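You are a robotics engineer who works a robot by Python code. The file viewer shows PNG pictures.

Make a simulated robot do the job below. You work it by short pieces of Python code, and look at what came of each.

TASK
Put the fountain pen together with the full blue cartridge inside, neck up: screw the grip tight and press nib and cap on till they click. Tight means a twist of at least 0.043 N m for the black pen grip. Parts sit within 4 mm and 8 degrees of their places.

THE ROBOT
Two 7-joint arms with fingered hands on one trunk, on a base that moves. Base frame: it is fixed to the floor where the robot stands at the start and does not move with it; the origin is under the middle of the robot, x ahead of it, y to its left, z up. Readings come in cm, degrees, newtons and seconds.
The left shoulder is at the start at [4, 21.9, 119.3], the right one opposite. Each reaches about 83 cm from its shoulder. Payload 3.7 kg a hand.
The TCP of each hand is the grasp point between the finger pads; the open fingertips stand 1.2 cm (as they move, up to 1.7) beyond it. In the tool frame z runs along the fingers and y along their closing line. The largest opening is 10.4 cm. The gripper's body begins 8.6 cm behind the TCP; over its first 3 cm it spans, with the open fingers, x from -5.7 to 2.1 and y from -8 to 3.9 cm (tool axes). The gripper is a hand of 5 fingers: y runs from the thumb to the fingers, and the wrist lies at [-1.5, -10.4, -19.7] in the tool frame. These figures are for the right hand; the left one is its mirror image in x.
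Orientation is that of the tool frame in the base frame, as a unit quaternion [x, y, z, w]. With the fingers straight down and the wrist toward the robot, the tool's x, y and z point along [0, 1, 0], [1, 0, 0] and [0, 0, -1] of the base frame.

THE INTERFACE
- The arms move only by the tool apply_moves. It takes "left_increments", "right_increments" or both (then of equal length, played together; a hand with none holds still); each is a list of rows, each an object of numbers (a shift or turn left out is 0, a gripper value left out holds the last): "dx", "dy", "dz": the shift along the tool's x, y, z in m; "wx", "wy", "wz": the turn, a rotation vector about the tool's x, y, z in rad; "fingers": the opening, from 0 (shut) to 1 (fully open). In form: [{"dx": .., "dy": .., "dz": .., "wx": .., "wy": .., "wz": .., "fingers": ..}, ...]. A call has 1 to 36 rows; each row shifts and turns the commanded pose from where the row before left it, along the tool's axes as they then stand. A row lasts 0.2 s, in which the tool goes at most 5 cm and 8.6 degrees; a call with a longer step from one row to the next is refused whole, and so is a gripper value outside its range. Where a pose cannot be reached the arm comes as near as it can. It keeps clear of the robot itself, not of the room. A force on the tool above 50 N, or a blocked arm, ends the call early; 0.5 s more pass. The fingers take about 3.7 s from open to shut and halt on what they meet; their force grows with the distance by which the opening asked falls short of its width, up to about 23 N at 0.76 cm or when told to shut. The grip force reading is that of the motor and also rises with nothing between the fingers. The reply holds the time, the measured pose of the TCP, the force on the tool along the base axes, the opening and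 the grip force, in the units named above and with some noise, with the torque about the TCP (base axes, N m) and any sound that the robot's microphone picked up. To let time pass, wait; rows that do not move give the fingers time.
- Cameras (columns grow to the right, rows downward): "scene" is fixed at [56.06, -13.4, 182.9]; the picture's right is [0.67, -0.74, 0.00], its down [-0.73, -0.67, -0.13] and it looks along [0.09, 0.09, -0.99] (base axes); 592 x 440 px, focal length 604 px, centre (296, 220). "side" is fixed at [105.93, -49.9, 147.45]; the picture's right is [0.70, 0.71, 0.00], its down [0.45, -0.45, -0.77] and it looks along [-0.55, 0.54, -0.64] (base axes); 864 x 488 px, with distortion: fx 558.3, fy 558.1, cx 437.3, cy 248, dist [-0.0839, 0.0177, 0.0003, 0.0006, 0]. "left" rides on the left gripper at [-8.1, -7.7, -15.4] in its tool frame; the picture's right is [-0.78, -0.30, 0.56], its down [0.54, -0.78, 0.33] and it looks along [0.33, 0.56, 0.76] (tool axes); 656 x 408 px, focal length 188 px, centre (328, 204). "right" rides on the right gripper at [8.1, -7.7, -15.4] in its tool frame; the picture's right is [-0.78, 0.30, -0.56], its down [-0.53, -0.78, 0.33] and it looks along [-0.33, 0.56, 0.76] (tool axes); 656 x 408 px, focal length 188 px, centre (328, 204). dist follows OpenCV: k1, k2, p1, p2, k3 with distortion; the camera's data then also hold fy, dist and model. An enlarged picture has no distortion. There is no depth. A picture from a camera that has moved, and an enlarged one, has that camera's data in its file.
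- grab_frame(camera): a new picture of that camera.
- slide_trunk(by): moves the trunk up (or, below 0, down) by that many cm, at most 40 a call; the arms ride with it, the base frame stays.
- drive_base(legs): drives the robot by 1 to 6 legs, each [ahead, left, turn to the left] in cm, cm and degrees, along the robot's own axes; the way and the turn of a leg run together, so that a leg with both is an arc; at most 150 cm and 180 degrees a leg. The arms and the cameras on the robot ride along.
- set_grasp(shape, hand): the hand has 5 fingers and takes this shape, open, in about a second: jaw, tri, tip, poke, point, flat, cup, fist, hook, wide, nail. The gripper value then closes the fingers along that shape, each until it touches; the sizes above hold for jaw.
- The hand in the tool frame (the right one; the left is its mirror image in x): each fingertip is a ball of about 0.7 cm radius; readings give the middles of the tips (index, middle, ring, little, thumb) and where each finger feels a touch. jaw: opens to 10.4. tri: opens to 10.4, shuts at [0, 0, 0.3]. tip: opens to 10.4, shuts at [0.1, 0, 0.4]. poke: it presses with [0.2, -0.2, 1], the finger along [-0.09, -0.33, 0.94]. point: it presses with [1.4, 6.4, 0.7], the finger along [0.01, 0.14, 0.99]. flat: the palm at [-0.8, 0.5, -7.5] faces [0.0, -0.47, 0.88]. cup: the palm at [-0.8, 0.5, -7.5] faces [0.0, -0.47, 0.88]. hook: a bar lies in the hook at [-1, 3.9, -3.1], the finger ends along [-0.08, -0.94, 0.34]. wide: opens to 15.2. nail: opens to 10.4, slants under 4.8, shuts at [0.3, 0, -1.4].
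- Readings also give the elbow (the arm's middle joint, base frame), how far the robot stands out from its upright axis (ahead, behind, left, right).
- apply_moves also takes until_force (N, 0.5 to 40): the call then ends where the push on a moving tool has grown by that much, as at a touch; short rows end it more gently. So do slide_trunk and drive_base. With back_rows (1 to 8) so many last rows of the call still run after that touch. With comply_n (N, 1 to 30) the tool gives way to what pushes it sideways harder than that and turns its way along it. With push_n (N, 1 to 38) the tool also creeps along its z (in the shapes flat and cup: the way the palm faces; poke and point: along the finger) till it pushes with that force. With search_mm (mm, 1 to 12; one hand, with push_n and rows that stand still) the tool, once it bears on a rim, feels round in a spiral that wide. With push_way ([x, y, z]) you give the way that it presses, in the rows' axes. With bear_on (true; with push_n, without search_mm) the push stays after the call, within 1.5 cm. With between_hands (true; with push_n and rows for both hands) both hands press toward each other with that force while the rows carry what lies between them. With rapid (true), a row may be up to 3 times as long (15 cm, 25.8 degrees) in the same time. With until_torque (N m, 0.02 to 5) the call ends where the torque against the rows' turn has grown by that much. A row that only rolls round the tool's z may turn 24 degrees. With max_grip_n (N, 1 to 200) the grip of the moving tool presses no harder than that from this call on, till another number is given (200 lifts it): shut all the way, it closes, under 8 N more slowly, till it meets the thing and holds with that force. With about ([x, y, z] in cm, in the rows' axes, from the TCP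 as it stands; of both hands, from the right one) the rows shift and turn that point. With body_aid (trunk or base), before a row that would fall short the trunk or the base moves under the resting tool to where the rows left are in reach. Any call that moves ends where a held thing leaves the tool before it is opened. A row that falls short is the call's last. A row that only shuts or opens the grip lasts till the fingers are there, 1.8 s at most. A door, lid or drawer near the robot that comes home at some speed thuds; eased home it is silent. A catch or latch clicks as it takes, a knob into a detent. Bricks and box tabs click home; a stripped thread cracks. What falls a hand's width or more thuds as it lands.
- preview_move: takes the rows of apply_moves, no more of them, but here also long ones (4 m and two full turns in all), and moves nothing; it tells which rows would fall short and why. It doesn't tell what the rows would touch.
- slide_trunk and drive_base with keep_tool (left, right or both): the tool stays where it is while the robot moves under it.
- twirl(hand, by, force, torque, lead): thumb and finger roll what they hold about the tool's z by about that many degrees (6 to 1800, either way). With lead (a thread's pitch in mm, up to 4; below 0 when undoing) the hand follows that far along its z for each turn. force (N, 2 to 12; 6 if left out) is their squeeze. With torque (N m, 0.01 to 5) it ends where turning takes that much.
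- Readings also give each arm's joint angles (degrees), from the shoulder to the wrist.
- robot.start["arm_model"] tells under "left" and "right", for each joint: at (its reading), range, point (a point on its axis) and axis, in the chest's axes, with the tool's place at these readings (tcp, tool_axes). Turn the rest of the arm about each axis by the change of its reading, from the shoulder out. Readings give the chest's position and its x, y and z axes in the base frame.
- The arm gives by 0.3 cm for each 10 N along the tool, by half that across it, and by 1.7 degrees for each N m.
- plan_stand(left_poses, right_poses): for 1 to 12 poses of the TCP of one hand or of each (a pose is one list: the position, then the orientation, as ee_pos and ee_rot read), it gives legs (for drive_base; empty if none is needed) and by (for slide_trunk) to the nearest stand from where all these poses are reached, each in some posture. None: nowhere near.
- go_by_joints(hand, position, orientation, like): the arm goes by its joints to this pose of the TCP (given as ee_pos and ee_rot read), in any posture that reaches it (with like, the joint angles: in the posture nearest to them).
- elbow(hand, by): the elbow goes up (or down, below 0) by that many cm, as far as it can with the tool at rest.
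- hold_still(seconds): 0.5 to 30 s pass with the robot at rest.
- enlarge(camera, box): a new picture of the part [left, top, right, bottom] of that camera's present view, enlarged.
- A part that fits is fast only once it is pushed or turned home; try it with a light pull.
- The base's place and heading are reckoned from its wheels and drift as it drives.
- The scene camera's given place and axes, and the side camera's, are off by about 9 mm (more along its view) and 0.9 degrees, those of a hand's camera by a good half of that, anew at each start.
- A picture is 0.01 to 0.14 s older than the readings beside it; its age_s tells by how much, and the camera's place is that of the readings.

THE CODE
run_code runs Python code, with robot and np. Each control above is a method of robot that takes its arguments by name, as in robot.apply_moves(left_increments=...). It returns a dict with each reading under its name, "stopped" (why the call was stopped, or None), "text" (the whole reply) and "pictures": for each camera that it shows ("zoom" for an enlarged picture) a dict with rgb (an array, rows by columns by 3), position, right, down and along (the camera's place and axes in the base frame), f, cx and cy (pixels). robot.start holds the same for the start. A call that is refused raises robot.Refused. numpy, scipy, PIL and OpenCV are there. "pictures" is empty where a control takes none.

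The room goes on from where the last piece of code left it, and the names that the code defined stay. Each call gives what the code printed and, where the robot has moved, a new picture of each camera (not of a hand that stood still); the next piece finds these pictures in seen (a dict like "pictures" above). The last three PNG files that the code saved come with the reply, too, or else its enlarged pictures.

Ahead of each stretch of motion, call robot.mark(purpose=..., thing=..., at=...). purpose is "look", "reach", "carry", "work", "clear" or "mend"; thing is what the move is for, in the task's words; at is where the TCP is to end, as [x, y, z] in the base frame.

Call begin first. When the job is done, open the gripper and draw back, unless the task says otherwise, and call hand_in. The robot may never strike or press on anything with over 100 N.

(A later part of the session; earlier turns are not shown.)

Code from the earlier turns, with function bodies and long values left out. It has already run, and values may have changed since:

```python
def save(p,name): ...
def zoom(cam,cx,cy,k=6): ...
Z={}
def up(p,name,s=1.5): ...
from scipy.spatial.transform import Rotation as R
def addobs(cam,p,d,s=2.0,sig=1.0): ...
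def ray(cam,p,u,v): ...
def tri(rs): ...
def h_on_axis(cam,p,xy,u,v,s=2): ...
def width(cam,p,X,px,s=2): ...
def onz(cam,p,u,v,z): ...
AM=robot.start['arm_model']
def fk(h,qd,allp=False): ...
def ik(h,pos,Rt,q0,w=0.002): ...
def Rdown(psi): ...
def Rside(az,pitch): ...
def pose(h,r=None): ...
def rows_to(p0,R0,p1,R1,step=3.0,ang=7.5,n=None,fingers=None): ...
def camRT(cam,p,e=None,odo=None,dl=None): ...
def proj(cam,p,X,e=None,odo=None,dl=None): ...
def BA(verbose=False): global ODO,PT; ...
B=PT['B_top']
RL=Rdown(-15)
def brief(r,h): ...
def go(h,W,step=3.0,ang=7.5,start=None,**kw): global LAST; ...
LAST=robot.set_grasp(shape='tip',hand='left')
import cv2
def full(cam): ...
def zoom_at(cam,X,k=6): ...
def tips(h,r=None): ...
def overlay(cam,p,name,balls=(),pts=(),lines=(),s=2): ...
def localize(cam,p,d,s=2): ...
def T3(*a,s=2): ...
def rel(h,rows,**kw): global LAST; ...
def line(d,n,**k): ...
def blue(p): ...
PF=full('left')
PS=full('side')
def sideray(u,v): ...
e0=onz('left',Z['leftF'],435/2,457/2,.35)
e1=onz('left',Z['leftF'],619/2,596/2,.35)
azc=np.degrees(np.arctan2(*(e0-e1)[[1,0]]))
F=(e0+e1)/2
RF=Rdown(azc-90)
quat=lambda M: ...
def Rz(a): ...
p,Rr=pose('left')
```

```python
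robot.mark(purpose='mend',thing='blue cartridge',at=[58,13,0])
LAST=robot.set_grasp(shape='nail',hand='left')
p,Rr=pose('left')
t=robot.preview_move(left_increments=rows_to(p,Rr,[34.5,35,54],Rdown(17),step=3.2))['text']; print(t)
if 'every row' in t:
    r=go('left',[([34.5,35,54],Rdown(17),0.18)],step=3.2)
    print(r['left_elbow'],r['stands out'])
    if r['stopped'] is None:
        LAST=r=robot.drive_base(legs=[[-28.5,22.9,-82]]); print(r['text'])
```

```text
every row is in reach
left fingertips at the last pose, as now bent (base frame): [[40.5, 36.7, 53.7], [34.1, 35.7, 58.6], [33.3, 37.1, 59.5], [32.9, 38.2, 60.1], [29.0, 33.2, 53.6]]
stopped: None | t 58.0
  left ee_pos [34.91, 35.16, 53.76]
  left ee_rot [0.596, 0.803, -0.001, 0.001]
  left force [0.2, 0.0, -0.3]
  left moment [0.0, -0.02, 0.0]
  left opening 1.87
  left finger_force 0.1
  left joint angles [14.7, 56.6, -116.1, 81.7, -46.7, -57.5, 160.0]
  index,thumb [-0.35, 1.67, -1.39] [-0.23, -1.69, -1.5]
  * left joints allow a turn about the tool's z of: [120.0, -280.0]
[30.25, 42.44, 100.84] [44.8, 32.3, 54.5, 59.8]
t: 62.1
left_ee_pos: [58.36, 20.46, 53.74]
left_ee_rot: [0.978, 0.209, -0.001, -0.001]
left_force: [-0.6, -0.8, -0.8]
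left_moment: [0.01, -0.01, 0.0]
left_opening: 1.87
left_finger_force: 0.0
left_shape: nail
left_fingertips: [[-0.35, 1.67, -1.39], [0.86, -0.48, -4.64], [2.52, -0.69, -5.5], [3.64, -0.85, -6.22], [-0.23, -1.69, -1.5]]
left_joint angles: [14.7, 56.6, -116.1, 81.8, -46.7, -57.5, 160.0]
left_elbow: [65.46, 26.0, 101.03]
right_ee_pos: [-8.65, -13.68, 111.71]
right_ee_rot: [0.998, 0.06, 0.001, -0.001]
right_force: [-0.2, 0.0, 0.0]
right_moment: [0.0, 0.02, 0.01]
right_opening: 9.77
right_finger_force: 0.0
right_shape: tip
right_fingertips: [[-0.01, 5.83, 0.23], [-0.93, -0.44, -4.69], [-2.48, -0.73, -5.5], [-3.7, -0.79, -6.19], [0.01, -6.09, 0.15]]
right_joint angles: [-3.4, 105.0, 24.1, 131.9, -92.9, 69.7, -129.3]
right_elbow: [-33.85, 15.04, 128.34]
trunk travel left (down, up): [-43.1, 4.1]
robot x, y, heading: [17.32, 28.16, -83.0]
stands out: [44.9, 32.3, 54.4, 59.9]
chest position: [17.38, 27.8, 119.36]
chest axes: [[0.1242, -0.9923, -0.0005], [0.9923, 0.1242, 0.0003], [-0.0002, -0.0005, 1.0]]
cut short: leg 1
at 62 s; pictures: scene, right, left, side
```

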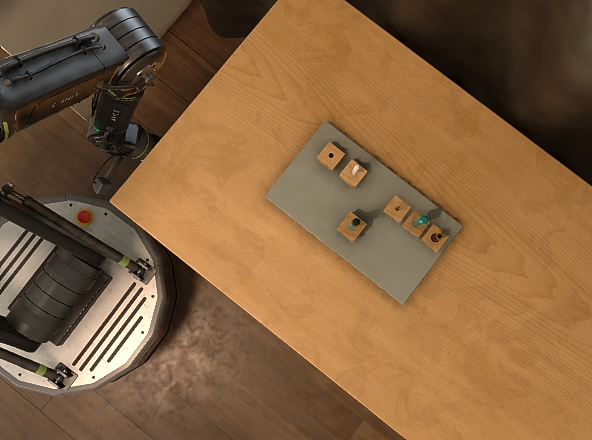

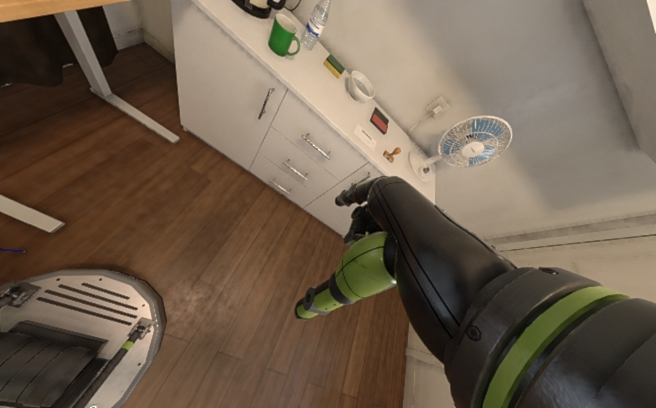

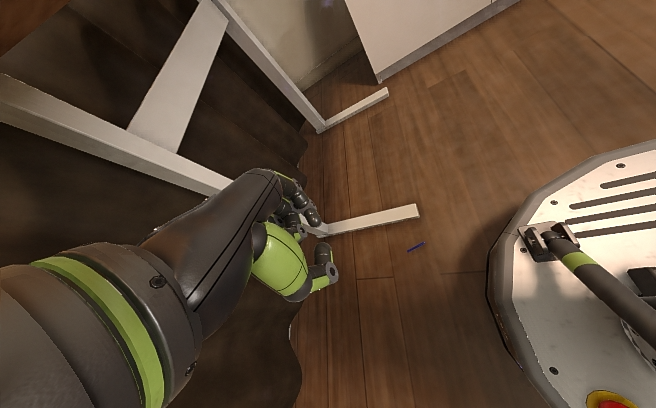

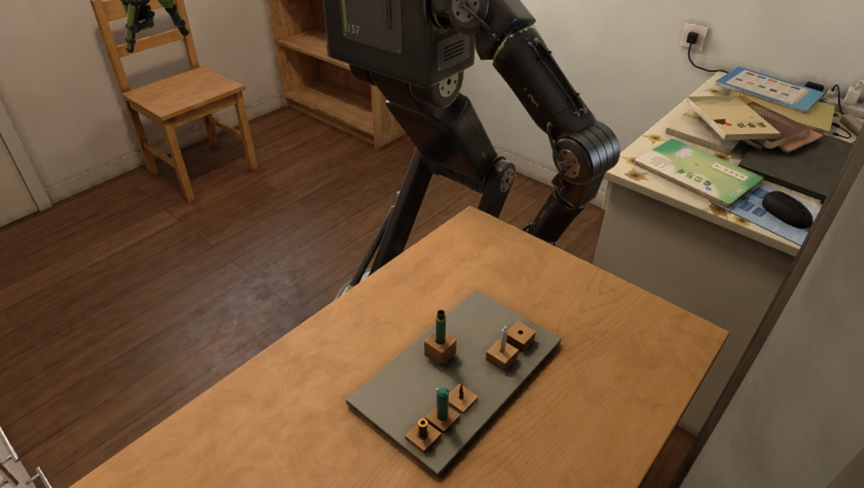

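```python
print(r['stopped'],r.get('heard'))
for k,c in (('side1',('side',482,333)),('side2',('side',442,412)),('scene3',('scene',365,215))):
    p=zoom(*c); g=lambda a:cv2.cvtColor(a,cv2.COLOR_RGB2GRAY).astype(np.float32)
    print(k,cv2.phaseCorrelate(g(Z[k]['rgb']),g(p['rgb'])))
TQ=Rz(5.0); TC=np.array([47.3,18.0,0])
def dtable(X):
    q=(np.atleast_2d(X)-TC)@TQ
    d=np.stack([np.maximum(0,-q[:,0]),np.maximum(0,q[:,1]),np.maximum(0,np.abs(q[:,2]-83.3)-1.7)],1); return np.linalg.norm(d,axis=1)
def chest(r=None):
    r=LAST if r is None else r
    return np.array(r['chest position']),np.array(r['chest axes']).T
def armpts(h,q,o,Q):
    T,A,pts=fk(h,q,True); w=lambda x:Q@x+o
    return w(pts[1]),w(pts[3]),w(pts[5]),w(T),Q@A
def clear(q,o,Q,h='left'):
    s,e,w,T,A=armpts(h,q,o,Q); L=lambda a,b:np.linspace(a,b,15)
    cam=T+A@[-8.1 if h=='left' else 8.1,-7.7,-15.4]
    return np.array([dtable(L(s,e)).min(),dtable(L(e,w)).min(),dtable(L(w,T)).min(),dtable(cam).min()]).round(1),T.round(),e.round()
o,Q=chest(); q0=np.array(r['left_joint angles']); print(clear(q0,o,Q))
tg=np.array([58,20,50.]); q1,e,m=ik('left',Q.T@(tg-o),Q.T@RF,np.array([-20,25,-25,60,20,20,30.]),w=0.003); print(q1.round(),e,m)
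for s in np.linspace(0,1,7): print(clear(q0+(q1-q0)*s,o,Q))
print('trunk')
for dz in range(0,44,7): print(dz,clear(q1,o-[0,0,dz],Q))
overlay('side',zoom('side',520,200,3),'a.png',s=1.2)
```

```text
None None
side1 ((-0.019993599945792084, -0.009622519552181075), 0.7807297447145285)
side2 ((-0.021799882927098224, 0.015265701297408896), 0.9504950656667023)
scene3 ((-0.000716905066894924, 0.06103948419348626), 0.945864335236726)
(array([17.1,  9.4, 14.3, 13.8]), array([59., 20., 54.]), array([ 65.,  26., 101.]))
[-37.  17.   6.  71.   9.  -0.  20.] 0.002416384187371695 28.841460791539397
(array([17.1,  9.4, 14.3, 13.8]), array([59., 20., 54.]), array([ 65.,  26., 101.]))
(array([15. ,  7.9, 12.9, 16.4]), array([52., 18., 50.]), array([63., 28., 98.]))
(array([14.7,  7. , 12.2, 18.8]), array([47., 16., 49.]), array([60., 30., 95.]))
(array([16.3,  7.1, 12.1, 19.5]), array([43., 14., 48.]), array([57., 33., 93.]))
(array([19.4,  8.4, 12.3, 18.3]), array([44., 13., 48.]), array([53., 37., 92.]))
(array([23.3, 11.2, 13.3, 16.5]), array([49., 14., 49.]), array([50., 40., 93.]))
(array([27. , 15.9, 16.4, 17.1]), array([58., 20., 50.]), array([47., 44., 94.]))
trunk
0 (array([27. , 15.9, 16.4, 17.1]), array([58., 20., 50.]), array([47., 44., 94.]))
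7 (array([23.1, 19.6, 22. , 23.8]), array([58., 20., 43.]), array([47., 44., 87.]))
14 (array([19.5, 23.3, 28.3, 30.7]), array([58., 20., 36.]), array([47., 44., 80.]))
21 (array([16.1, 27. , 34.8, 37.6]), array([58., 20., 29.]), array([47., 44., 73.]))
28 (array([13.1, 30.7, 41.5, 44.5]), array([58., 20., 22.]), array([47., 44., 66.]))
35 (array([11.6, 34.8, 48.2, 51.5]), array([58., 20., 15.]), array([47., 44., 59.]))
42 (array([12.3, 39.7, 55.1, 58.5]), array([58., 20.,  8.]), array([47., 44., 52.]))
at 64 s; pictures: a.png
```

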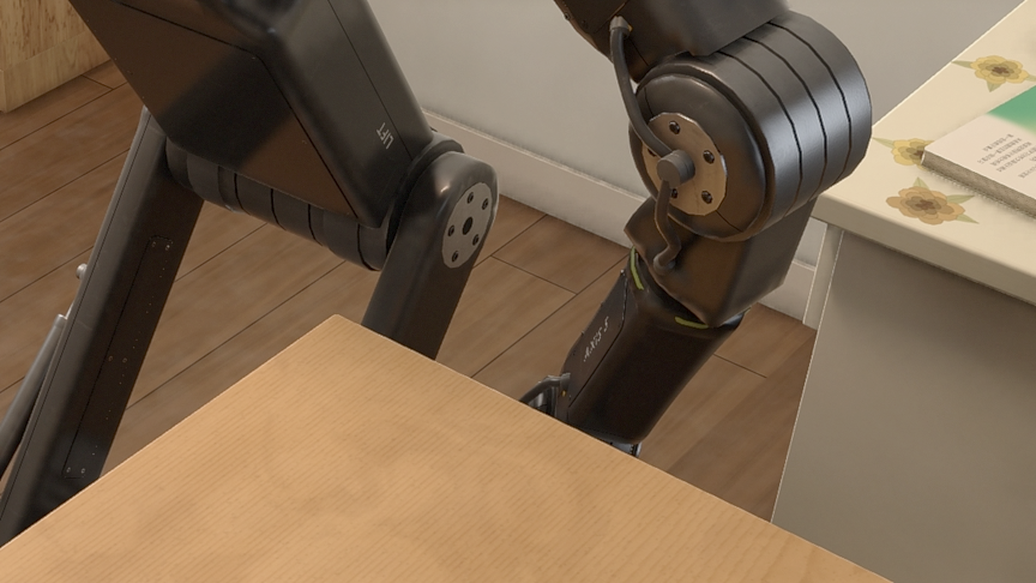

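```python
for tg,seed in [((60,27,52),[-20,40,-55,70,-20,-20,90]),((60,30,52),[-25,35,-40,70,-10,-10,70]),((58,26,52),[-10,50,-70,70,-30,-30,110])]:
    q1,e,m=ik('left',Q.T@(np.array(tg)-o),Q.T@RF,np.array(seed,float),w=0.003); print(tg,q1.round(),e,m)
    for s in np.linspace(0,1,6): print('  ',clear(q0+(q1-q0)*s,o,Q))
    print('  trunk',np.min([clear(q1,o-[0,0,dz],Q)[0] for dz in range(0,44,3)],0))
    q2,e,m=ik('left',Q.T@(F-[0,0,1]-o+[0,0,43]),Q.T@RF,q1,w=0.003); print('  final',q2.round(),e,m,clear(q2,o-[0,0,43],Q))
```

```text
(60, 27, 52) [-29.  52. -56.  72. -73. -41. 157.] 0.007479909720688889 15.480555337310676
   (array([17.1,  9.4, 14.3, 13.8]), array([59., 20., 54.]), array([ 65.,  26., 101.]))
   (array([17.3, 10.7, 15.5, 14.5]), array([56., 21., 53.]), array([ 65.,  28., 100.]))
   (array([18.4, 12.4, 16.6, 15.3]), array([56., 21., 52.]), array([64., 31., 99.]))
   (array([20.1, 14.4, 17.8, 16.3]), array([56., 23., 52.]), array([63., 34., 99.]))
   (array([22.4, 16.4, 19.2, 17.4]), array([57., 24., 52.]), array([ 63.,  36., 100.]))
   (array([25. , 18.6, 20.7, 18.7]), array([60., 27., 52.]), array([ 62.,  39., 101.]))
  trunk [11.4 18.6 20.7 18.7]
  final [ -3.  29. -61.  35. -84. -26. 165.] 0.010739001318638098 6.845194465694391 (array([12.7, 35.4, 62.7, 66.8]), array([58., 13., -1.]), array([53., 29., 48.]))
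(60, 30, 52) [-48.  17.  12.  70. -16.  12.  46.] 0.0026414461479476554 17.765827042746515
   (array([17.1,  9.4, 14.3, 13.8]), array([59., 20., 54.]), array([ 65.,  26., 101.]))
   (array([15.2,  8.7, 13.5, 16.7]), array([50., 18., 50.]), array([62., 29., 97.]))
   (array([16.8,  9.2, 13.3, 18.8]), array([44., 17., 48.]), array([58., 33., 94.]))
   (array([21.1, 11.3, 14. , 18.1]), array([43., 17., 48.]), array([55., 38., 94.]))
   (array([26.4, 15.6, 16.6, 16.8]), array([49., 20., 49.]), array([51., 44., 95.]))
   (array([31. , 23.3, 23.3, 20.8]), array([60., 30., 52.]), array([47., 49., 98.]))
  trunk [11.6 23.3 23.3 20.8]
  final [-12.  12.  10.  35. -20.  12.  37.] 0.0041833386396823245 33.11912713706787 (array([12.7, 38.6, 62.7, 66.8]), array([58., 13., -1.]), array([46., 32., 46.]))
(58, 26, 52) [-22.  53. -68.  75. -65. -46. 154.] 0.004477313971962159 18.356096124620535
   (array([17.1,  9.4, 14.3, 13.8]), array([59., 20., 54.]), array([ 65.,  26., 101.]))
   (array([17.3, 10.6, 15.4, 14.6]), array([57., 21., 53.]), array([ 65.,  28., 100.]))
   (array([18. , 12.1, 16.5, 15.4]), array([56., 22., 53.]), array([ 64.,  30., 100.]))
   (array([19.3, 13.7, 17.6, 16.2]), array([56., 23., 52.]), array([64., 32., 99.]))
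   (array([21. , 15.5, 18.7, 17.1]), array([57., 24., 52.]), array([ 63.,  35., 100.]))
   (array([23. , 17.4, 20. , 18.2]), array([58., 26., 52.]), array([ 63.,  37., 100.]))
  trunk [11.1 17.4 20.  18.2]
  final [ -1.  30. -70.  35. -77. -28. 166.] 0.010861982794515465 5.955846268402894 (array([12.7, 34.9, 62.7, 66.8]), array([58., 13., -1.]), array([54., 28., 48.]))
at 64 s; pictures: none, as the robot has not moved
```

```python
robot.mark(purpose='mend',thing='blue cartridge',at=[60,27,10])
LAST=r=robot.go_by_joints(hand='left',position=[60,27,53],orientation=quat(RF),like=[-29,52,-56,72,-73,-41,157]); brief(r,'left'); print(r['left_elbow'])
o,Q=chest(); q1=np.array(r['left_joint angles']); c=np.min([clear(q1,o-[0,0,dz],Q)[0] for dz in range(0,44,3)],0); print(c)
if r['stopped'] is None and c.min()>10.5:
    LAST=r=robot.slide_trunk(by=-40); brief(r,'left'); print(r['trunk travel left (down, up)'])
    if r['stopped'] is None:
        LAST=r=robot.slide_trunk(by=r['trunk travel left (down, up)'][0]+0.1); print(r['text'])
```

```text
stopped: None | t 66.8
  left ee_pos [60.11, 27.08, 53.08]
  left ee_rot [0.975, 0.222, -0.001, 0.001]
  left force [0.0, -1.0, -0.3]
  left moment [-0.02, -0.01, 0.0]
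  left opening 1.87
  left finger_force 0.0
  left joint angles [-31.5, 53.2, -54.2, 75.2, -72.8, -40.6, 155.2]
  index,thumb [-0.35, 1.67, -1.39] [-0.23, -1.69, -1.5]
[62.5, 39.25, 101.63]
[11.5 18.8 20.3 18. ]
stopped: None | t 72.2
  left ee_pos [60.03, 26.99, 13.09]
  left ee_rot [0.975, 0.222, -0.001, 0.001]
  left force [0.1, 1.5, 0.2]
  left moment [0.0, -0.03, 0.05]
  left opening 1.87
  left finger_force 0.1
  left joint angles [-31.6, 53.2, -54.1, 75.2, -72.7, -40.6, 155.0]
  index,thumb [-0.35, 1.67, -1.39] [-0.23, -1.69, -1.5]
[-3.1, 44.1]
t: 73.2
left_ee_pos: [60.1, 27.07, 10.17]
left_ee_rot: [0.975, 0.222, -0.001, 0.001]
left_force: [-0.7, 0.2, -0.5]
left_moment: [0.02, -0.03, -0.02]
left_opening: 1.87
left_finger_force: 0.0
left_shape: nail
left_fingertips: [[-0.35, 1.67, -1.39], [0.86, -0.48, -4.64], [2.52, -0.69, -5.5], [3.64, -0.85, -6.22], [-0.23, -1.69, -1.5]]
left_joint angles: [-31.6, 53.4, -54.2, 75.5, -72.5, -40.7, 155.0]
left_elbow: [62.63, 39.27, 58.41]
right_ee_pos: [-8.58, -13.64, 68.75]
right_ee_rot: [0.998, 0.06, 0.001, 0.0]
right_force: [-0.1, -0.2, 0.5]
right_moment: [-0.02, -0.03, 0.02]
right_opening: 9.77
right_finger_force: 0.1
right_shape: tip
right_fingertips: [[-0.01, 5.83, 0.23], [-0.93, -0.44, -4.69], [-2.48, -0.73, -5.5], [-3.7, -0.79, -6.19], [0.01, -6.09, 0.15]]
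right_joint angles: [-3.7, 105.3, 24.3, 131.8, -92.7, 69.5, -129.3]
right_elbow: [-33.88, 15.22, 85.5]
trunk travel left (down, up): [-0.1, 47.1]
robot x, y, heading: [17.31, 28.16, -83.0]
stands out: [44.8, 48.0, 53.7, 59.8]
chest position: [17.31, 28.02, 76.27]
chest axes: [[0.1243, -0.9922, 0.002], [0.9922, 0.1243, 0.0], [-0.0002, 0.002, 1.0]]
at 73 s; pictures: scene, right, left, side
```

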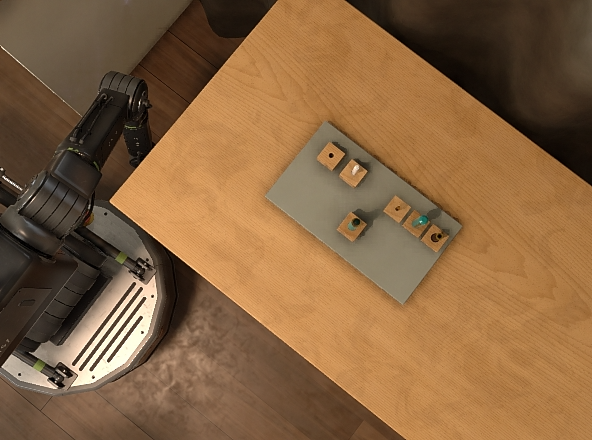

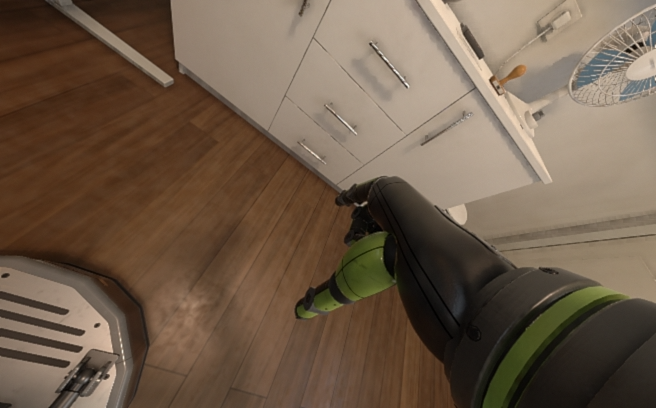

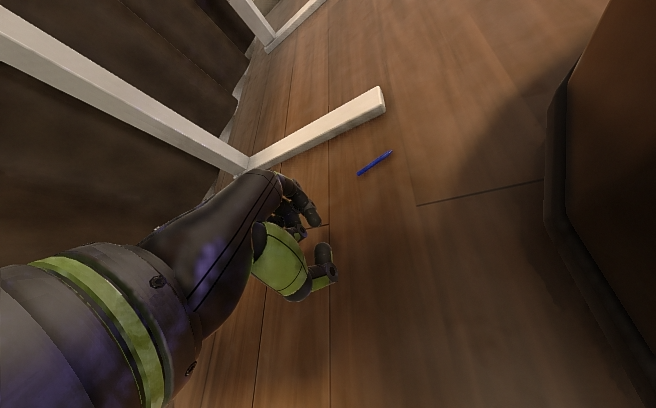

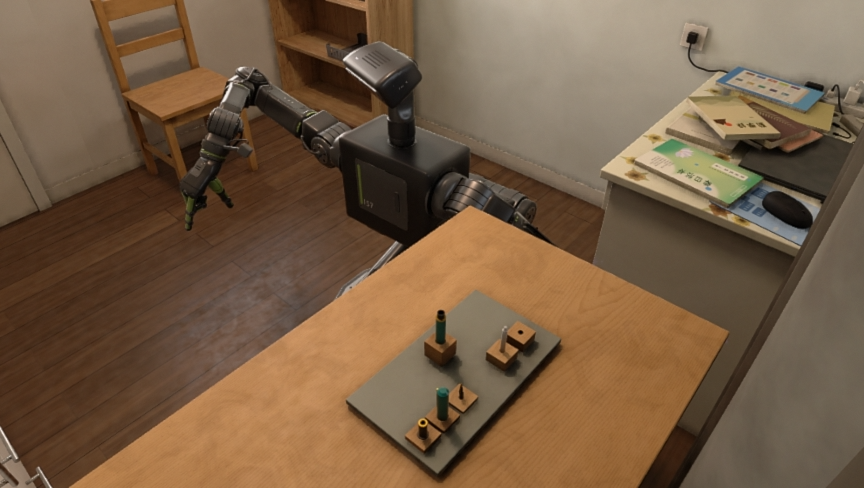

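```python
M5=np.stack([Z['left5'][k] for k in('right','down','along')],1)
DLT=(Z['left5']['dl']+Z['left4']['dl'])/2; DLT[:3]-=M5.T@(RL@np.array([-0.04,-0.22,0.2])); print(DLT)
def cart_fit(p,z=0.36,cam='left'):
    a=p['rgb'].astype(int); m=((a[...,2]>a[...,0]+8)&(a[...,2]>a[...,1]+15)).astype(np.uint8)
    n,l,s,c=cv2.connectedComponentsWithStats(m); i=1+np.argmax(s[1:,4]); vs,us=np.nonzero(l==i)
    X=np.array([onz(cam,p,u+.5,v+.5,z) for u,v in zip(us[::3],vs[::3])])[:,:2]; c=X.mean(0); d=np.linalg.svd(X-c,full_matrices=False)[2][0]; d=d*np.sign(d[0])
    t=(X-c)@d; w=(X-c)@[-d[1],d[0]]
    return c+d*t.min(),c+d*t.max(),np.degrees(np.arctan2(d[1],d[0])),np.ptp(t),np.ptp(w)
p=zoom('left',375,163,5); p['dl']=DLT; Z['leftF2']=p; overlay('left',p,'a.png',s=1.3)
n_,b_,azc,L_,w_=cart_fit(p); print(n_,b_,azc,L_,w_)
RF=Rdown(azc-90); ax=RF[:,0]
gp=np.r_[n_,0]+ax*2.3   # pinch point
tcp=gp+ax*0.3
p0,R0=pose('left')
rows=rows_to(p0,R0,tcp+[0,0,2],RF)+rows_to(tcp+[0,0,2],RF,tcp+[0,0,-1.3],RF,step=1)
print(robot.preview_move(left_increments=rows)['text'])
```

```text
[-0.01351887 -0.18291326  0.03222122 -0.00083431 -0.0003279   0.00151149]
[54.95856916 11.1526668 ] [60.99089306 13.94217488] 24.817084976187008 6.646073053131538 0.9133556858892935
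every row is in reach
left fingertips at the last pose, as now bent (base frame): [[57.7, 10.5, -0.1], [57.9, 12.9, 3.2], [59.2, 13.9, 4.1], [60.2, 14.5, 4.7], [56.3, 13.7, 0.0]]
at 76 s; pictures: scene, side, a.png
```

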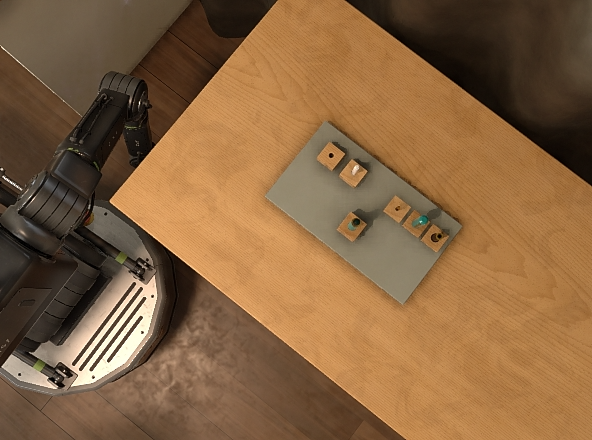

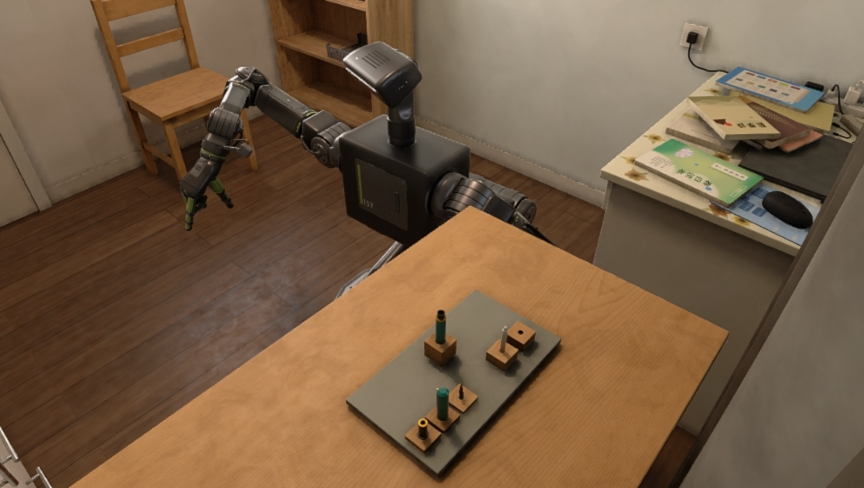

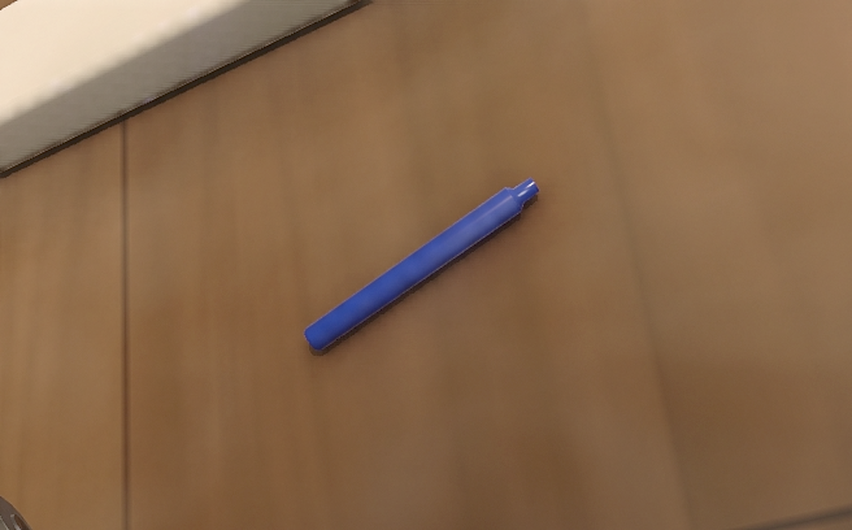

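```python
gp=np.r_[n_,0]+ax*2.9; tcp=gp+ax*0.3
robot.mark(purpose='mend',thing='blue cartridge',at=tcp.round(1).tolist())
r=go('left',[(tcp+[0.3,1.5,3.5],RF,None,2.2),(tcp+[0,0,0.9],RF,None,1.0)])
p=zoom('left',325,237,5); p['dl']=DLT; Z['leftF3']=p
n3,b3,az3,L_,w_=cart_fit(p); print(n3,b3,az3,L_,w_)
p0,R0=pose('left'); print('in tool',((np.r_[n3,.36]-p0)@R0).round(2),((np.r_[b3,.36]-p0)@R0).round(2))
T=tips('left'); overlay('left',p,'a.png',[(T[0],.7),(T[4],.7)],[np.r_[T[0,:2],0],np.r_[T[4,:2],0]],s=2)
```

```text
stopped: None | t 79.0
  left ee_pos [57.63, 12.34, 0.7]
  left ee_rot [0.976, 0.216, 0.003, 0.0]
  left force [0.0, -0.7, 0.0]
  left moment [0.02, -0.02, -0.01]
  left opening 1.87
  left finger_force 0.0
  left joint angles [-6.3, 32.2, -54.6, 44.2, -76.6, -24.3, 152.2]
  index,thumb [-0.35, 1.67, -1.39] [-0.23, -1.69, -1.5]
  * left joints allow a turn about the tool's z of: [10.0, -120.0]
[54.95676808 11.09975127] [60.53839795 13.64119352] 24.480846874569806 6.132986282447515 1.1258429572563498
in tool [-2.95 -0.    0.32] [3.18 0.05 0.36]
at 79 s; pictures: scene, left, side, a.png
```

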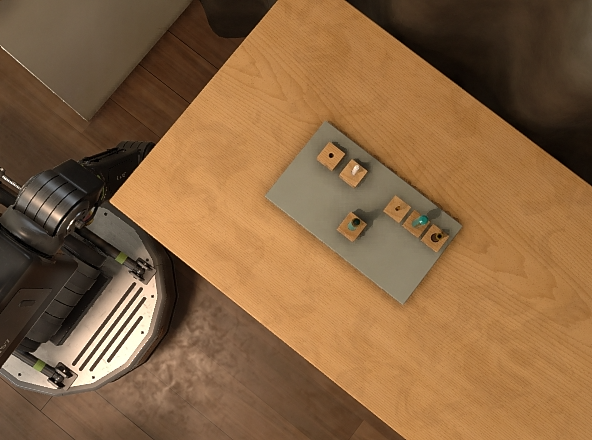

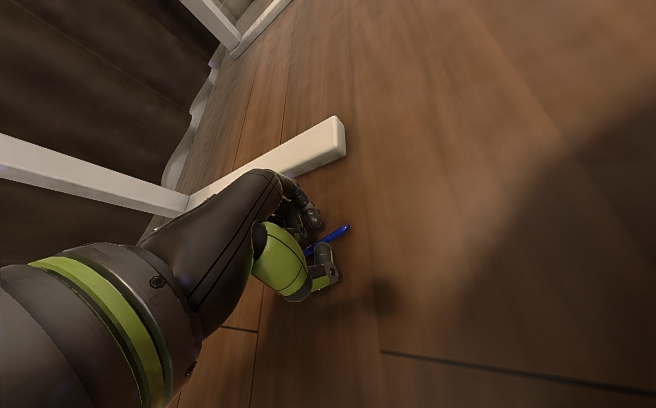

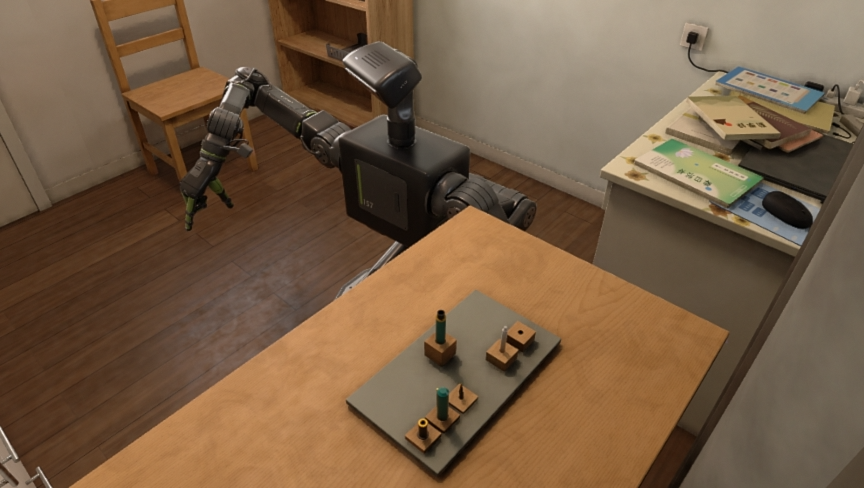

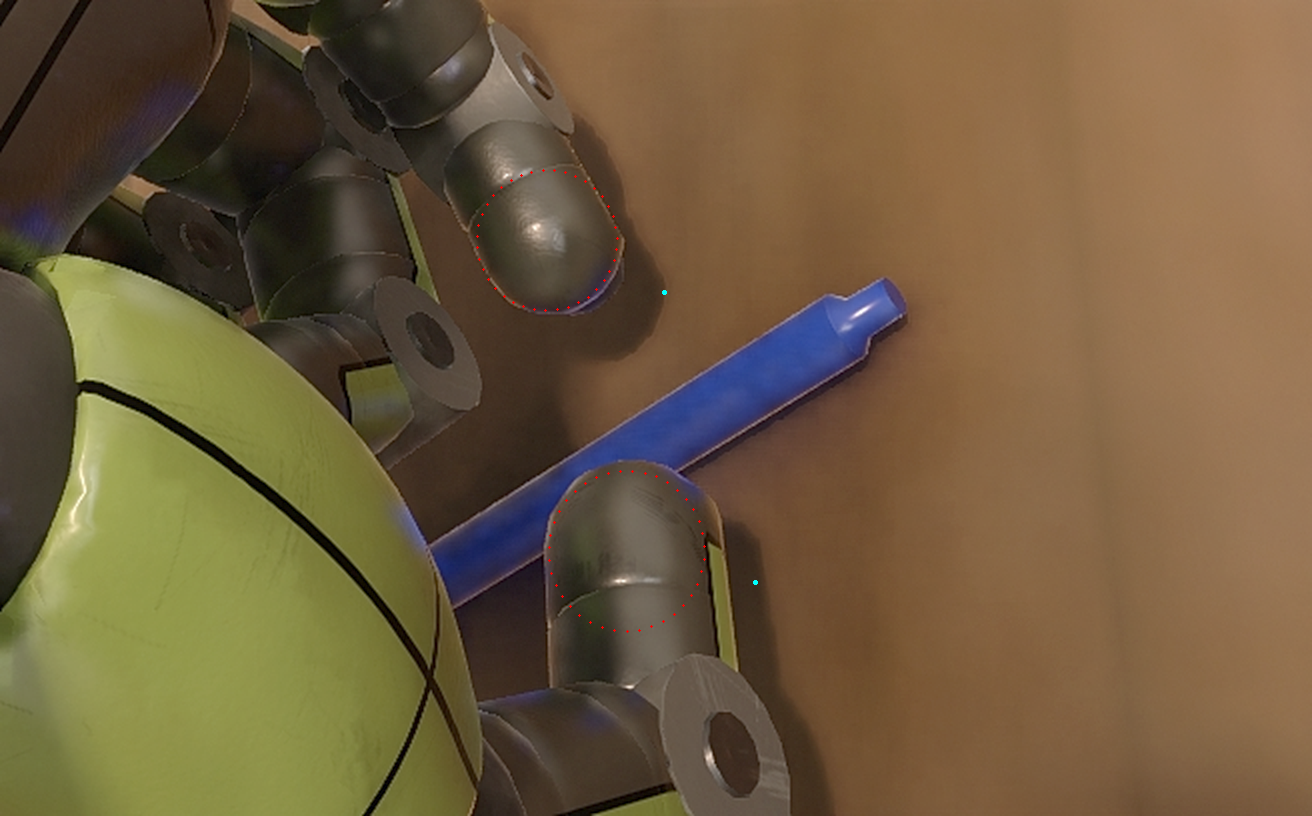

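```python
r=rel('left',line([0,0,0.9],2)+line([0,0,1.1],11),until_force=3)
```

```text
stopped: stopped in row 10 (left hand): the force on the tool changed by as much as was asked; the commanded pose now lies on the row's line, as far along as the tool got | t 83.6
  left ee_pos [57.71, 12.25, -0.69]
  left ee_rot [0.976, 0.216, 0.003, 0.001]
  left force [1.1, 0.5, 3.3]
  left moment [0.0, 0.0, -0.04]
  left opening 1.89
  left finger_force 0.2
  left joint angles [-2.6, 28.5, -58.8, 34.6, -85.4, -24.5, 164.3]
  index,thumb [-0.32, 1.61, -1.36] [-0.23, -1.69, -1.5]
  * left_touch: [[-0.64, 1.42, -0.72], -, -, -, [-0.13, -1.7, -0.72]]
  * left joints allow a turn about the tool's z of: [0.0, -100.0]
  * stopped in row 10 (left hand): the force on the tool changed by as much as was asked; the commanded pose now lies on the row's line, as far along as the tool got
at 84 s; pictures: scene, left, side
```

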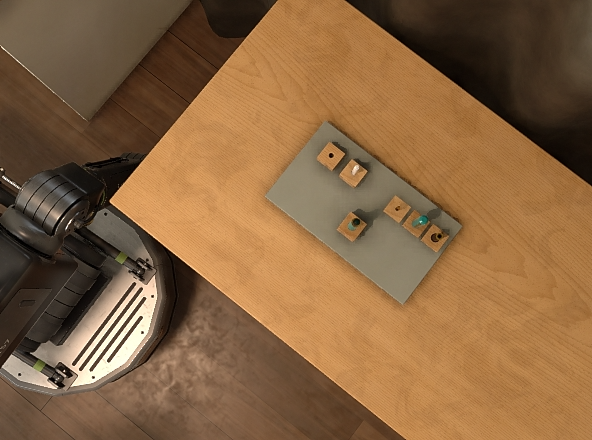

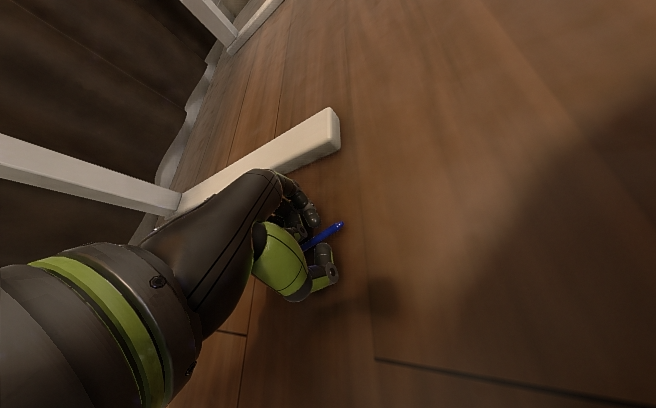

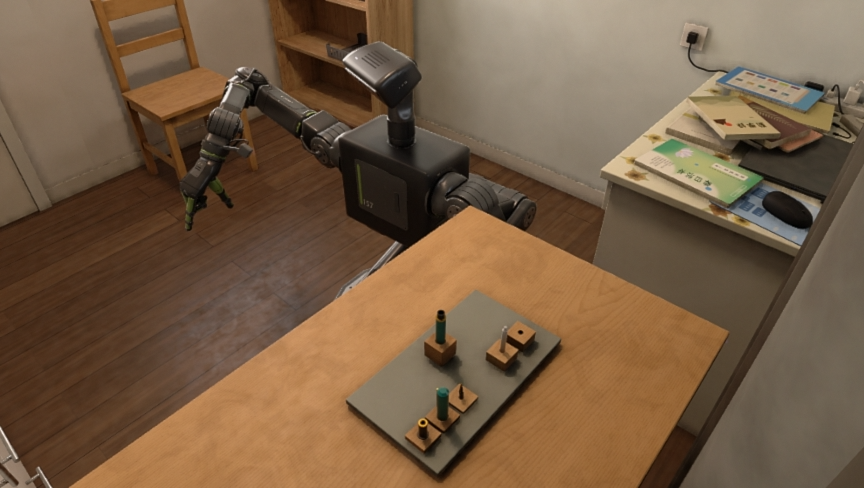

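```python
r=rel('left',[dict(fingers=0),{},{}],max_grip_n=5,push_n=3)
p=zoom('left',322,237,6); p['dl']=DLT; overlay('left',p,'a.png',s=1.3)
r=rel('left',line([0,0,-1.6],2))
p=zoom('left',322,237,6); p['dl']=DLT; overlay('left',p,'b.png',s=1.3); Z['leftF4']=p
```

```text
stopped: None | t 87.6
  left ee_pos [57.7, 12.37, -0.63]
  left ee_rot [0.976, 0.217, 0.003, 0.001]
  left force [0.5, -0.1, 2.7]
  left moment [-0.01, 0.01, -0.02]
  left opening 0.14
  left finger_force 5.3
  left joint angles [-2.9, 28.7, -58.5, 35.1, -85.0, -24.6, 163.7]
  index,thumb [-0.38, 0.58, -1.37] [-0.31, -1.06, -1.44]
  * left_mean force: [-0.03, -0.23, 2.02]
  * left_touch: [[-0.41, 0.25, -0.86], -, -, -, [-0.14, -0.53, -1.18]]
  * right_mean force: [0.0, 0.26, -0.22]
  * left joints allow a turn about the tool's z of: [0.0, -100.0]
stopped: None | t 88.8
  left ee_pos [57.79, 12.42, 0.93]
  left ee_rot [0.976, 0.216, 0.004, -0.001]
  left force [-0.1, -0.1, -0.6]
  left moment [-0.02, -0.02, -0.02]
  left opening 0.08
  left finger_force 4.3
  left joint angles [-6.9, 32.7, -53.6, 45.5, -75.7, -24.0, 150.6]
  index,thumb [-0.35, 0.71, -1.31] [-0.31, -1.06, -1.44]
  * left_touch: [[-0.22, -0.05, -0.97], -, -, -, [-0.25, -0.64, -1.02]]
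  * left joints allow a turn about the tool's z of: [10.0, -120.0]
at 89 s; pictures: scene, left, side, a.png, b.png
```

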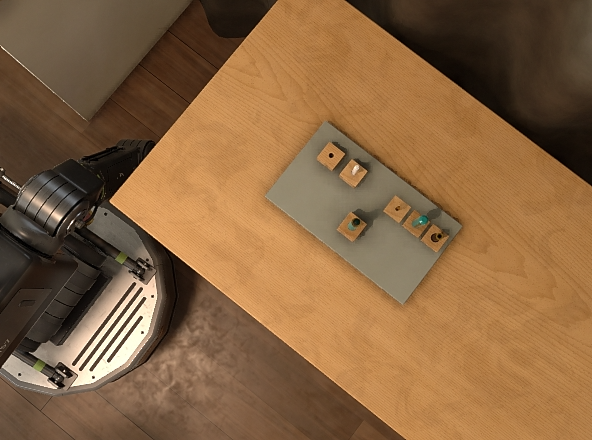

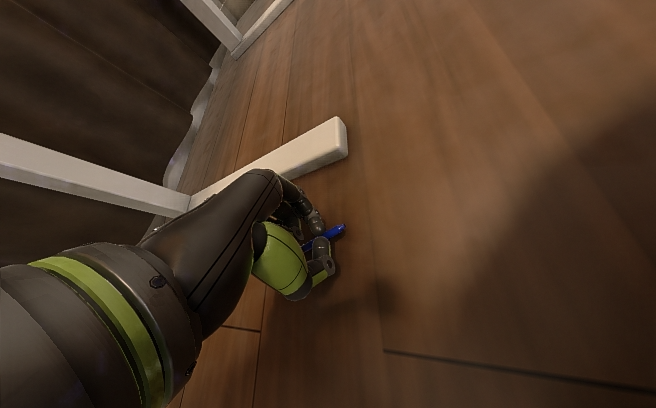

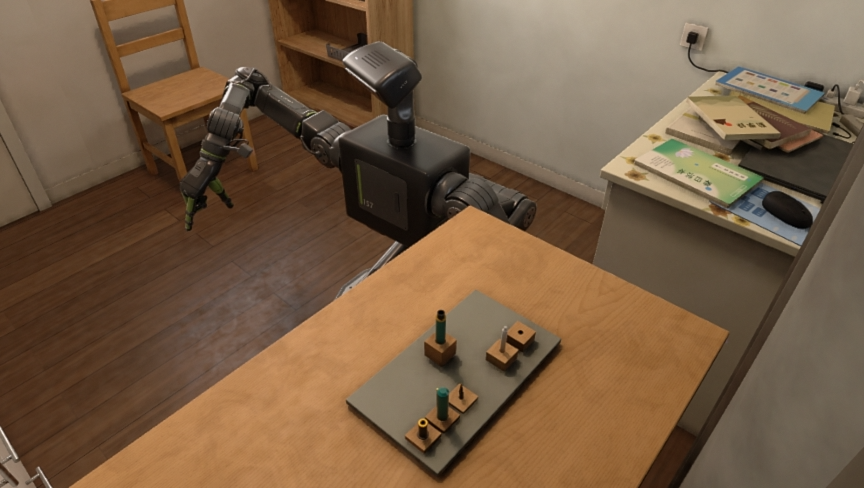

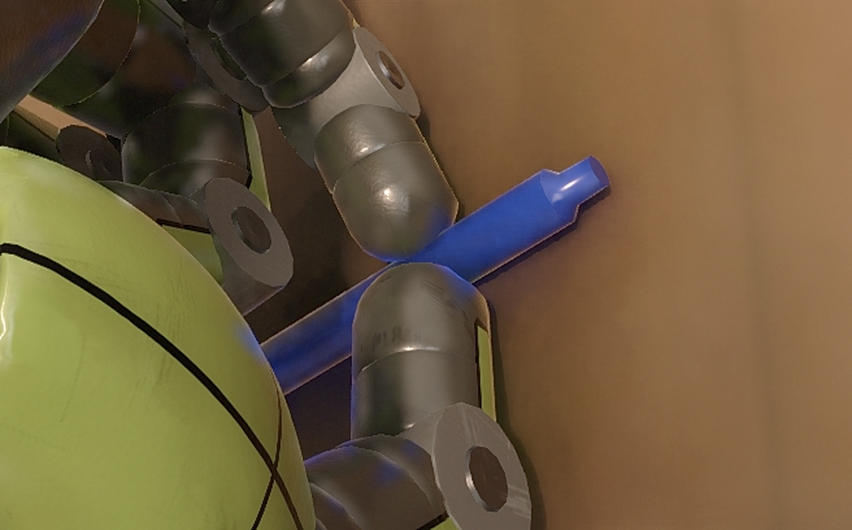

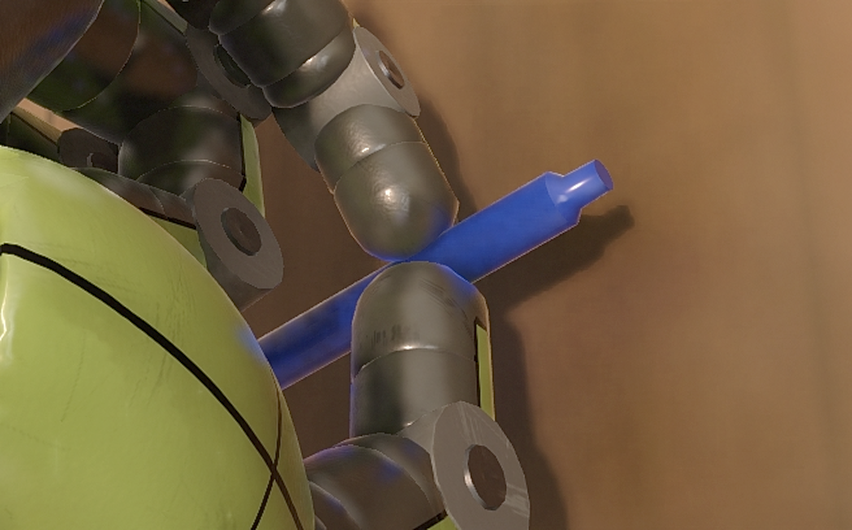

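```python
def inhand():
    p=zoom('left',322,237,6); p['dl']=DLT
    a=p['rgb'].astype(int); m=((a[...,2]>a[...,0]+8)&(a[...,2]>a[...,1]+15)).astype(np.uint8)
    n,l,s,c=cv2.connectedComponentsWithStats(m); i=np.argsort(-s[1:,4])[:2]+1
    print('blobs',[(c[k].round(1).tolist(),int(s[k,4])) for k in i]); return p
p=inhand()
LAST=r=robot.hold_still(seconds=3); brief(r,'left')
p=inhand(); overlay('left',p,'a.png',s=1.3)
ST=np.array([22.5,-5,119.25])
for az in (-40,-55,-70,-85):
    for seed in ([28,10,-70,100,-40,-70,140],[18,15,-41,102,37,-32,64]):
        q,e,m=ik('left',B+[0,0,2]-ST,Rside(az,0),np.array(seed,float)); print(az,round(e,2),round(m),q.round(),clear(q,ST,np.eye(3)))
```

```text
blobs [([391.1, 173.4], 6493), ([240.6, 259.2], 2916)]
stopped: None | t 93.9
  left ee_pos [57.78, 12.4, 0.9]
  left ee_rot [0.976, 0.216, 0.002, 0.0]
  left force [-0.3, 0.3, -0.2]
  left moment [0.01, -0.01, 0.01]
  left opening 0.08
  left finger_force 5.0
  left joint angles [-6.8, 32.7, -53.7, 45.3, -76.0, -24.0, 151.0]
  index,thumb [-0.35, 0.71, -1.31] [-0.31, -1.06, -1.44]
  * left_mean force: [-0.02, -0.05, 0.04]
  * left_touch: [[-0.25, 0.0, -0.96], -, -, -, [-0.19, -0.59, -1.06]]
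  * right_mean force: [-0.11, 0.07, -0.12]
blobs [([391.4, 173.3], 6458), ([240.7, 259.1], 2894)]
-40 0.0 10 [ 15.   3. -61. 101. -66. -63. 162.] (array([12.4,  9.2, 10. , 19.6]), array([ 70., -14.,  96.]), array([36., 17., 89.]))
-40 0.0 14 [  7.  -2. -53. 101. -72. -53. 158.] (array([16.3,  9.5, 10. , 19.6]), array([ 70., -14.,  96.]), array([32., 14., 88.]))
-55 0.0 19 [ 10.   7. -51. 106. -55. -39. 153.] (array([14.5,  8.6, 10. , 19.6]), array([ 70., -14.,  96.]), array([33., 19., 88.]))
-55 0.0 2 [-11. -21. -24. 106. -13. -13.  80.] (array([26.1,  9.6, 10. , 19.5]), array([ 70., -14.,  96.]), array([23.,  5., 90.]))
-70 0.0 32 [ 14.  14. -47. 106. -32. -23. 140.] (array([14. ,  7.9, 10. , 19.6]), array([ 70., -14.,  96.]), array([35., 23., 89.]))
-70 0.0 20 [  0.  -3. -28. 106.  17. -19.  71.] (array([19.4,  8.1,  9.9, 19.5]), array([ 70., -14.,  96.]), array([28., 14., 88.]))
-85 0.0 34 [ 26.  24. -55. 101. -13. -10. 138.] (array([15. ,  9. , 10. , 19.6]), array([ 70., -14.,  96.]), array([41., 28., 93.]))
-85 0.0 38 [ 16.  15. -40. 101.  45. -15.  67.] (array([13.5,  7.3, 10. , 19.6]), array([ 70., -14.,  96.]), array([36., 24., 90.]))
at 94 s; pictures: scene, side, a.png
```

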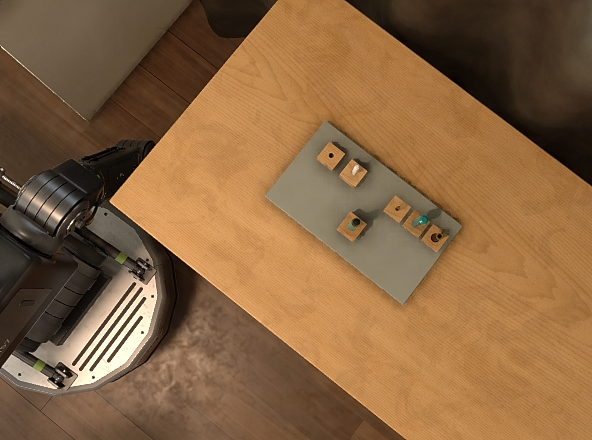

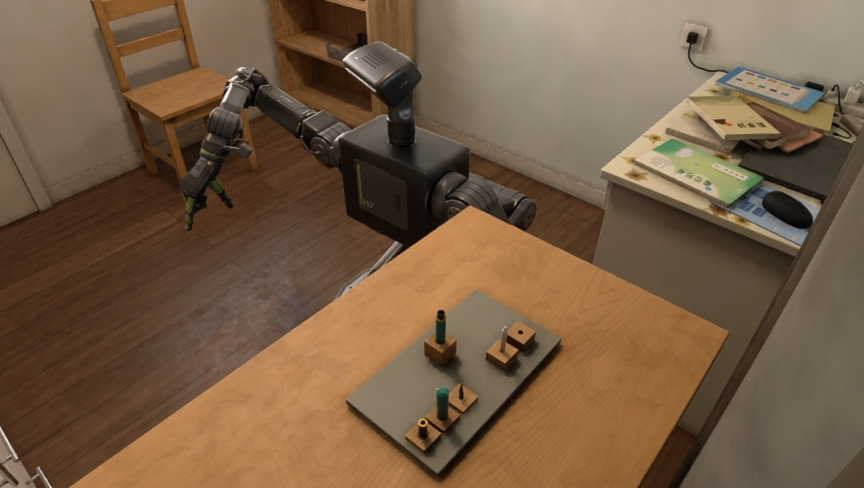

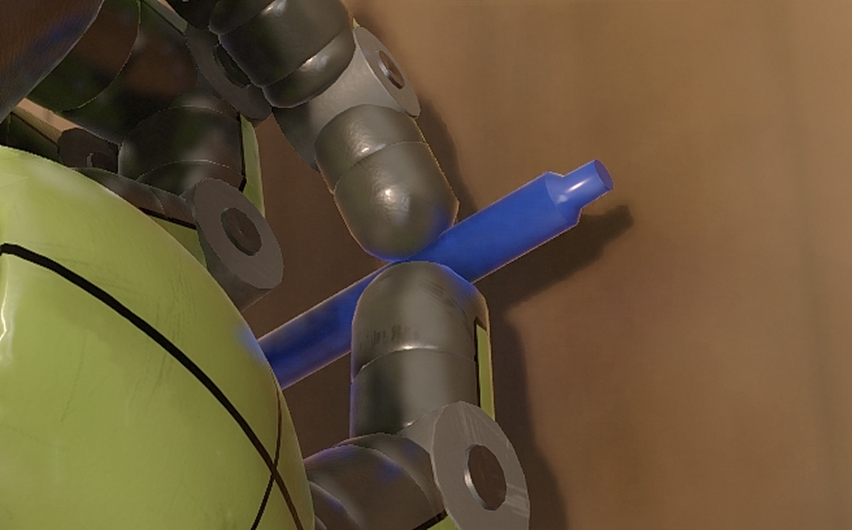

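```python
robot.mark(purpose='mend',thing='blue cartridge',at=[59,29,58])
p0,R0=pose('left')
r=go('left',[(p0+[0,0.5,2],R0,None,0.8),([59,27,11],R0,None,1.8),([59,29,12],R0,None,0.9)])
o,Q=chest(); q1=np.array(r['left_joint angles']); c=np.min([clear(q1,o+[0,0,dz],Q)[0] for dz in range(0,47,3)],0); print(c,r['left_elbow']); p=inhand()
if r['stopped'] is None and c.min()>10.5:
    LAST=r=robot.slide_trunk(by=40); print(r['stopped'])
    if r['stopped'] is None: LAST=r=robot.slide_trunk(by=6); brief(r,'left')
    p=inhand()
    o,Q=chest(); q1=np.array(r['left_joint angles'])
    x,y,th=r['robot x, y, heading']
    def twist(x,y,th,X,Y,TH):
        a=np.radians(TH-th); v=Rz(-th-np.degrees(a)/2)@[X-x,Y-y,0]/np.sinc(a/2/np.pi); return [float(v[0]),float(v[1]),float(TH-th)]
    leg=twist(x,y,th,21.5,-5,0); print(leg)
    for s in np.linspace(0,1,9):
        a=np.radians(leg[2]*s); c=np.array([x,y,o[2]])+Rz(th+np.degrees(a)/2)@[leg[0]*s,leg[1]*s,0]*np.sinc(a/2/np.pi); Qs=Rz(th+leg[2]*s)
        print(c.round(),clear(q1,c,Qs),armpts('left',q1,c,Qs)[2].round())
```

```text
stopped: None | t 97.6
  left ee_pos [59.04, 29.07, 11.85]
  left ee_rot [0.976, 0.216, 0.002, 0.0]
  left force [-0.1, -0.1, 0.0]
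  left moment [-0.03, 0.01, 0.0]
  left opening 0.15
  left finger_force 4.6
  left joint angles [-38.2, 54.7, -50.1, 80.6, -73.2, -42.7, 152.6]
  index,thumb [-0.36, 0.67, -1.36] [-0.31, -1.06, -1.44]
  * left_touch: [[-0.16, -0.01, -0.89], -, -, -, [-0.34, -0.53, -1.23]]
  * left joints allow a turn about the tool's z of: [130.0, -280.0]
[11.8 20.6 20.4 17.2] [62.92, 40.86, 60.14]
blobs [([397.1, 171.9], 5894), ([241.1, 261.2], 2720)]
None
stopped: None | t 104.4
  left ee_pos [58.97, 28.98, 57.75]
  left ee_rot [0.976, 0.216, 0.002, 0.0]
  left force [-0.2, 0.1, 0.0]
  left moment [0.0, -0.05, 0.01]
  left opening 0.15
  left finger_force 4.6
  left joint angles [-37.7, 54.5, -50.7, 80.3, -73.2, -42.9, 152.7]
  index,thumb [-0.36, 0.67, -1.36] [-0.31, -1.06, -1.44]
  * left_touch: [[-0.12, 0.0, -0.93], -, -, -, [-0.26, -0.61, -1.22]]
blobs [([399.2, 171.3], 6051), ([239.4, 265.4], 2652)]
[27.441222594999665, -24.10455458350434, 83.0]
[ 17.  28. 122.] (array([30. , 20.6, 20. , 16.8]), array([59., 29., 58.]), array([ 63.,  41., 106.])) [56. 39. 77.]
[ 15.  24. 122.] (array([33.2, 23.9, 23. , 18.5]), array([56., 33., 58.]), array([ 58.,  45., 106.])) [51. 42. 77.]
[ 14.  20. 122.] (array([35. , 26.3, 25.4, 20.1]), array([52., 36., 58.]), array([ 52.,  48., 106.])) [46. 44. 77.]
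[ 13.  15. 122.] (array([36.1, 28. , 27.1, 21.7]), array([48., 38., 58.]), array([ 45.,  50., 106.])) [40. 45. 77.]
[ 13.  11. 122.] (array([37.3, 29.8, 28.7, 23.4]), array([44., 39., 58.]), array([ 39.,  51., 106.])) [35. 45. 77.]
[ 14.   6. 122.] (array([38.5, 31.6, 30.4, 25. ]), array([39., 40., 58.]), array([ 32.,  50., 106.])) [29. 44. 77.]
[ 16.   2. 122.] (array([39.6, 33.3, 32. , 26.5]), array([34., 40., 58.]), array([ 26.,  49., 106.])) [24. 41. 77.]
[ 18.  -2. 122.] (array([40.6, 34.9, 33.6, 27.9]), array([30., 38., 58.]), array([ 20.,  46., 106.])) [19. 39. 77.]
[ 22.  -5. 122.] (array([41.5, 36.4, 35.1, 29.1]), array([26., 37., 58.]), array([ 14.,  42., 106.])) [15. 35. 77.]
at 104 s; pictures: scene, right, left, side, 162_zoom.png, 165_zoom.png
```

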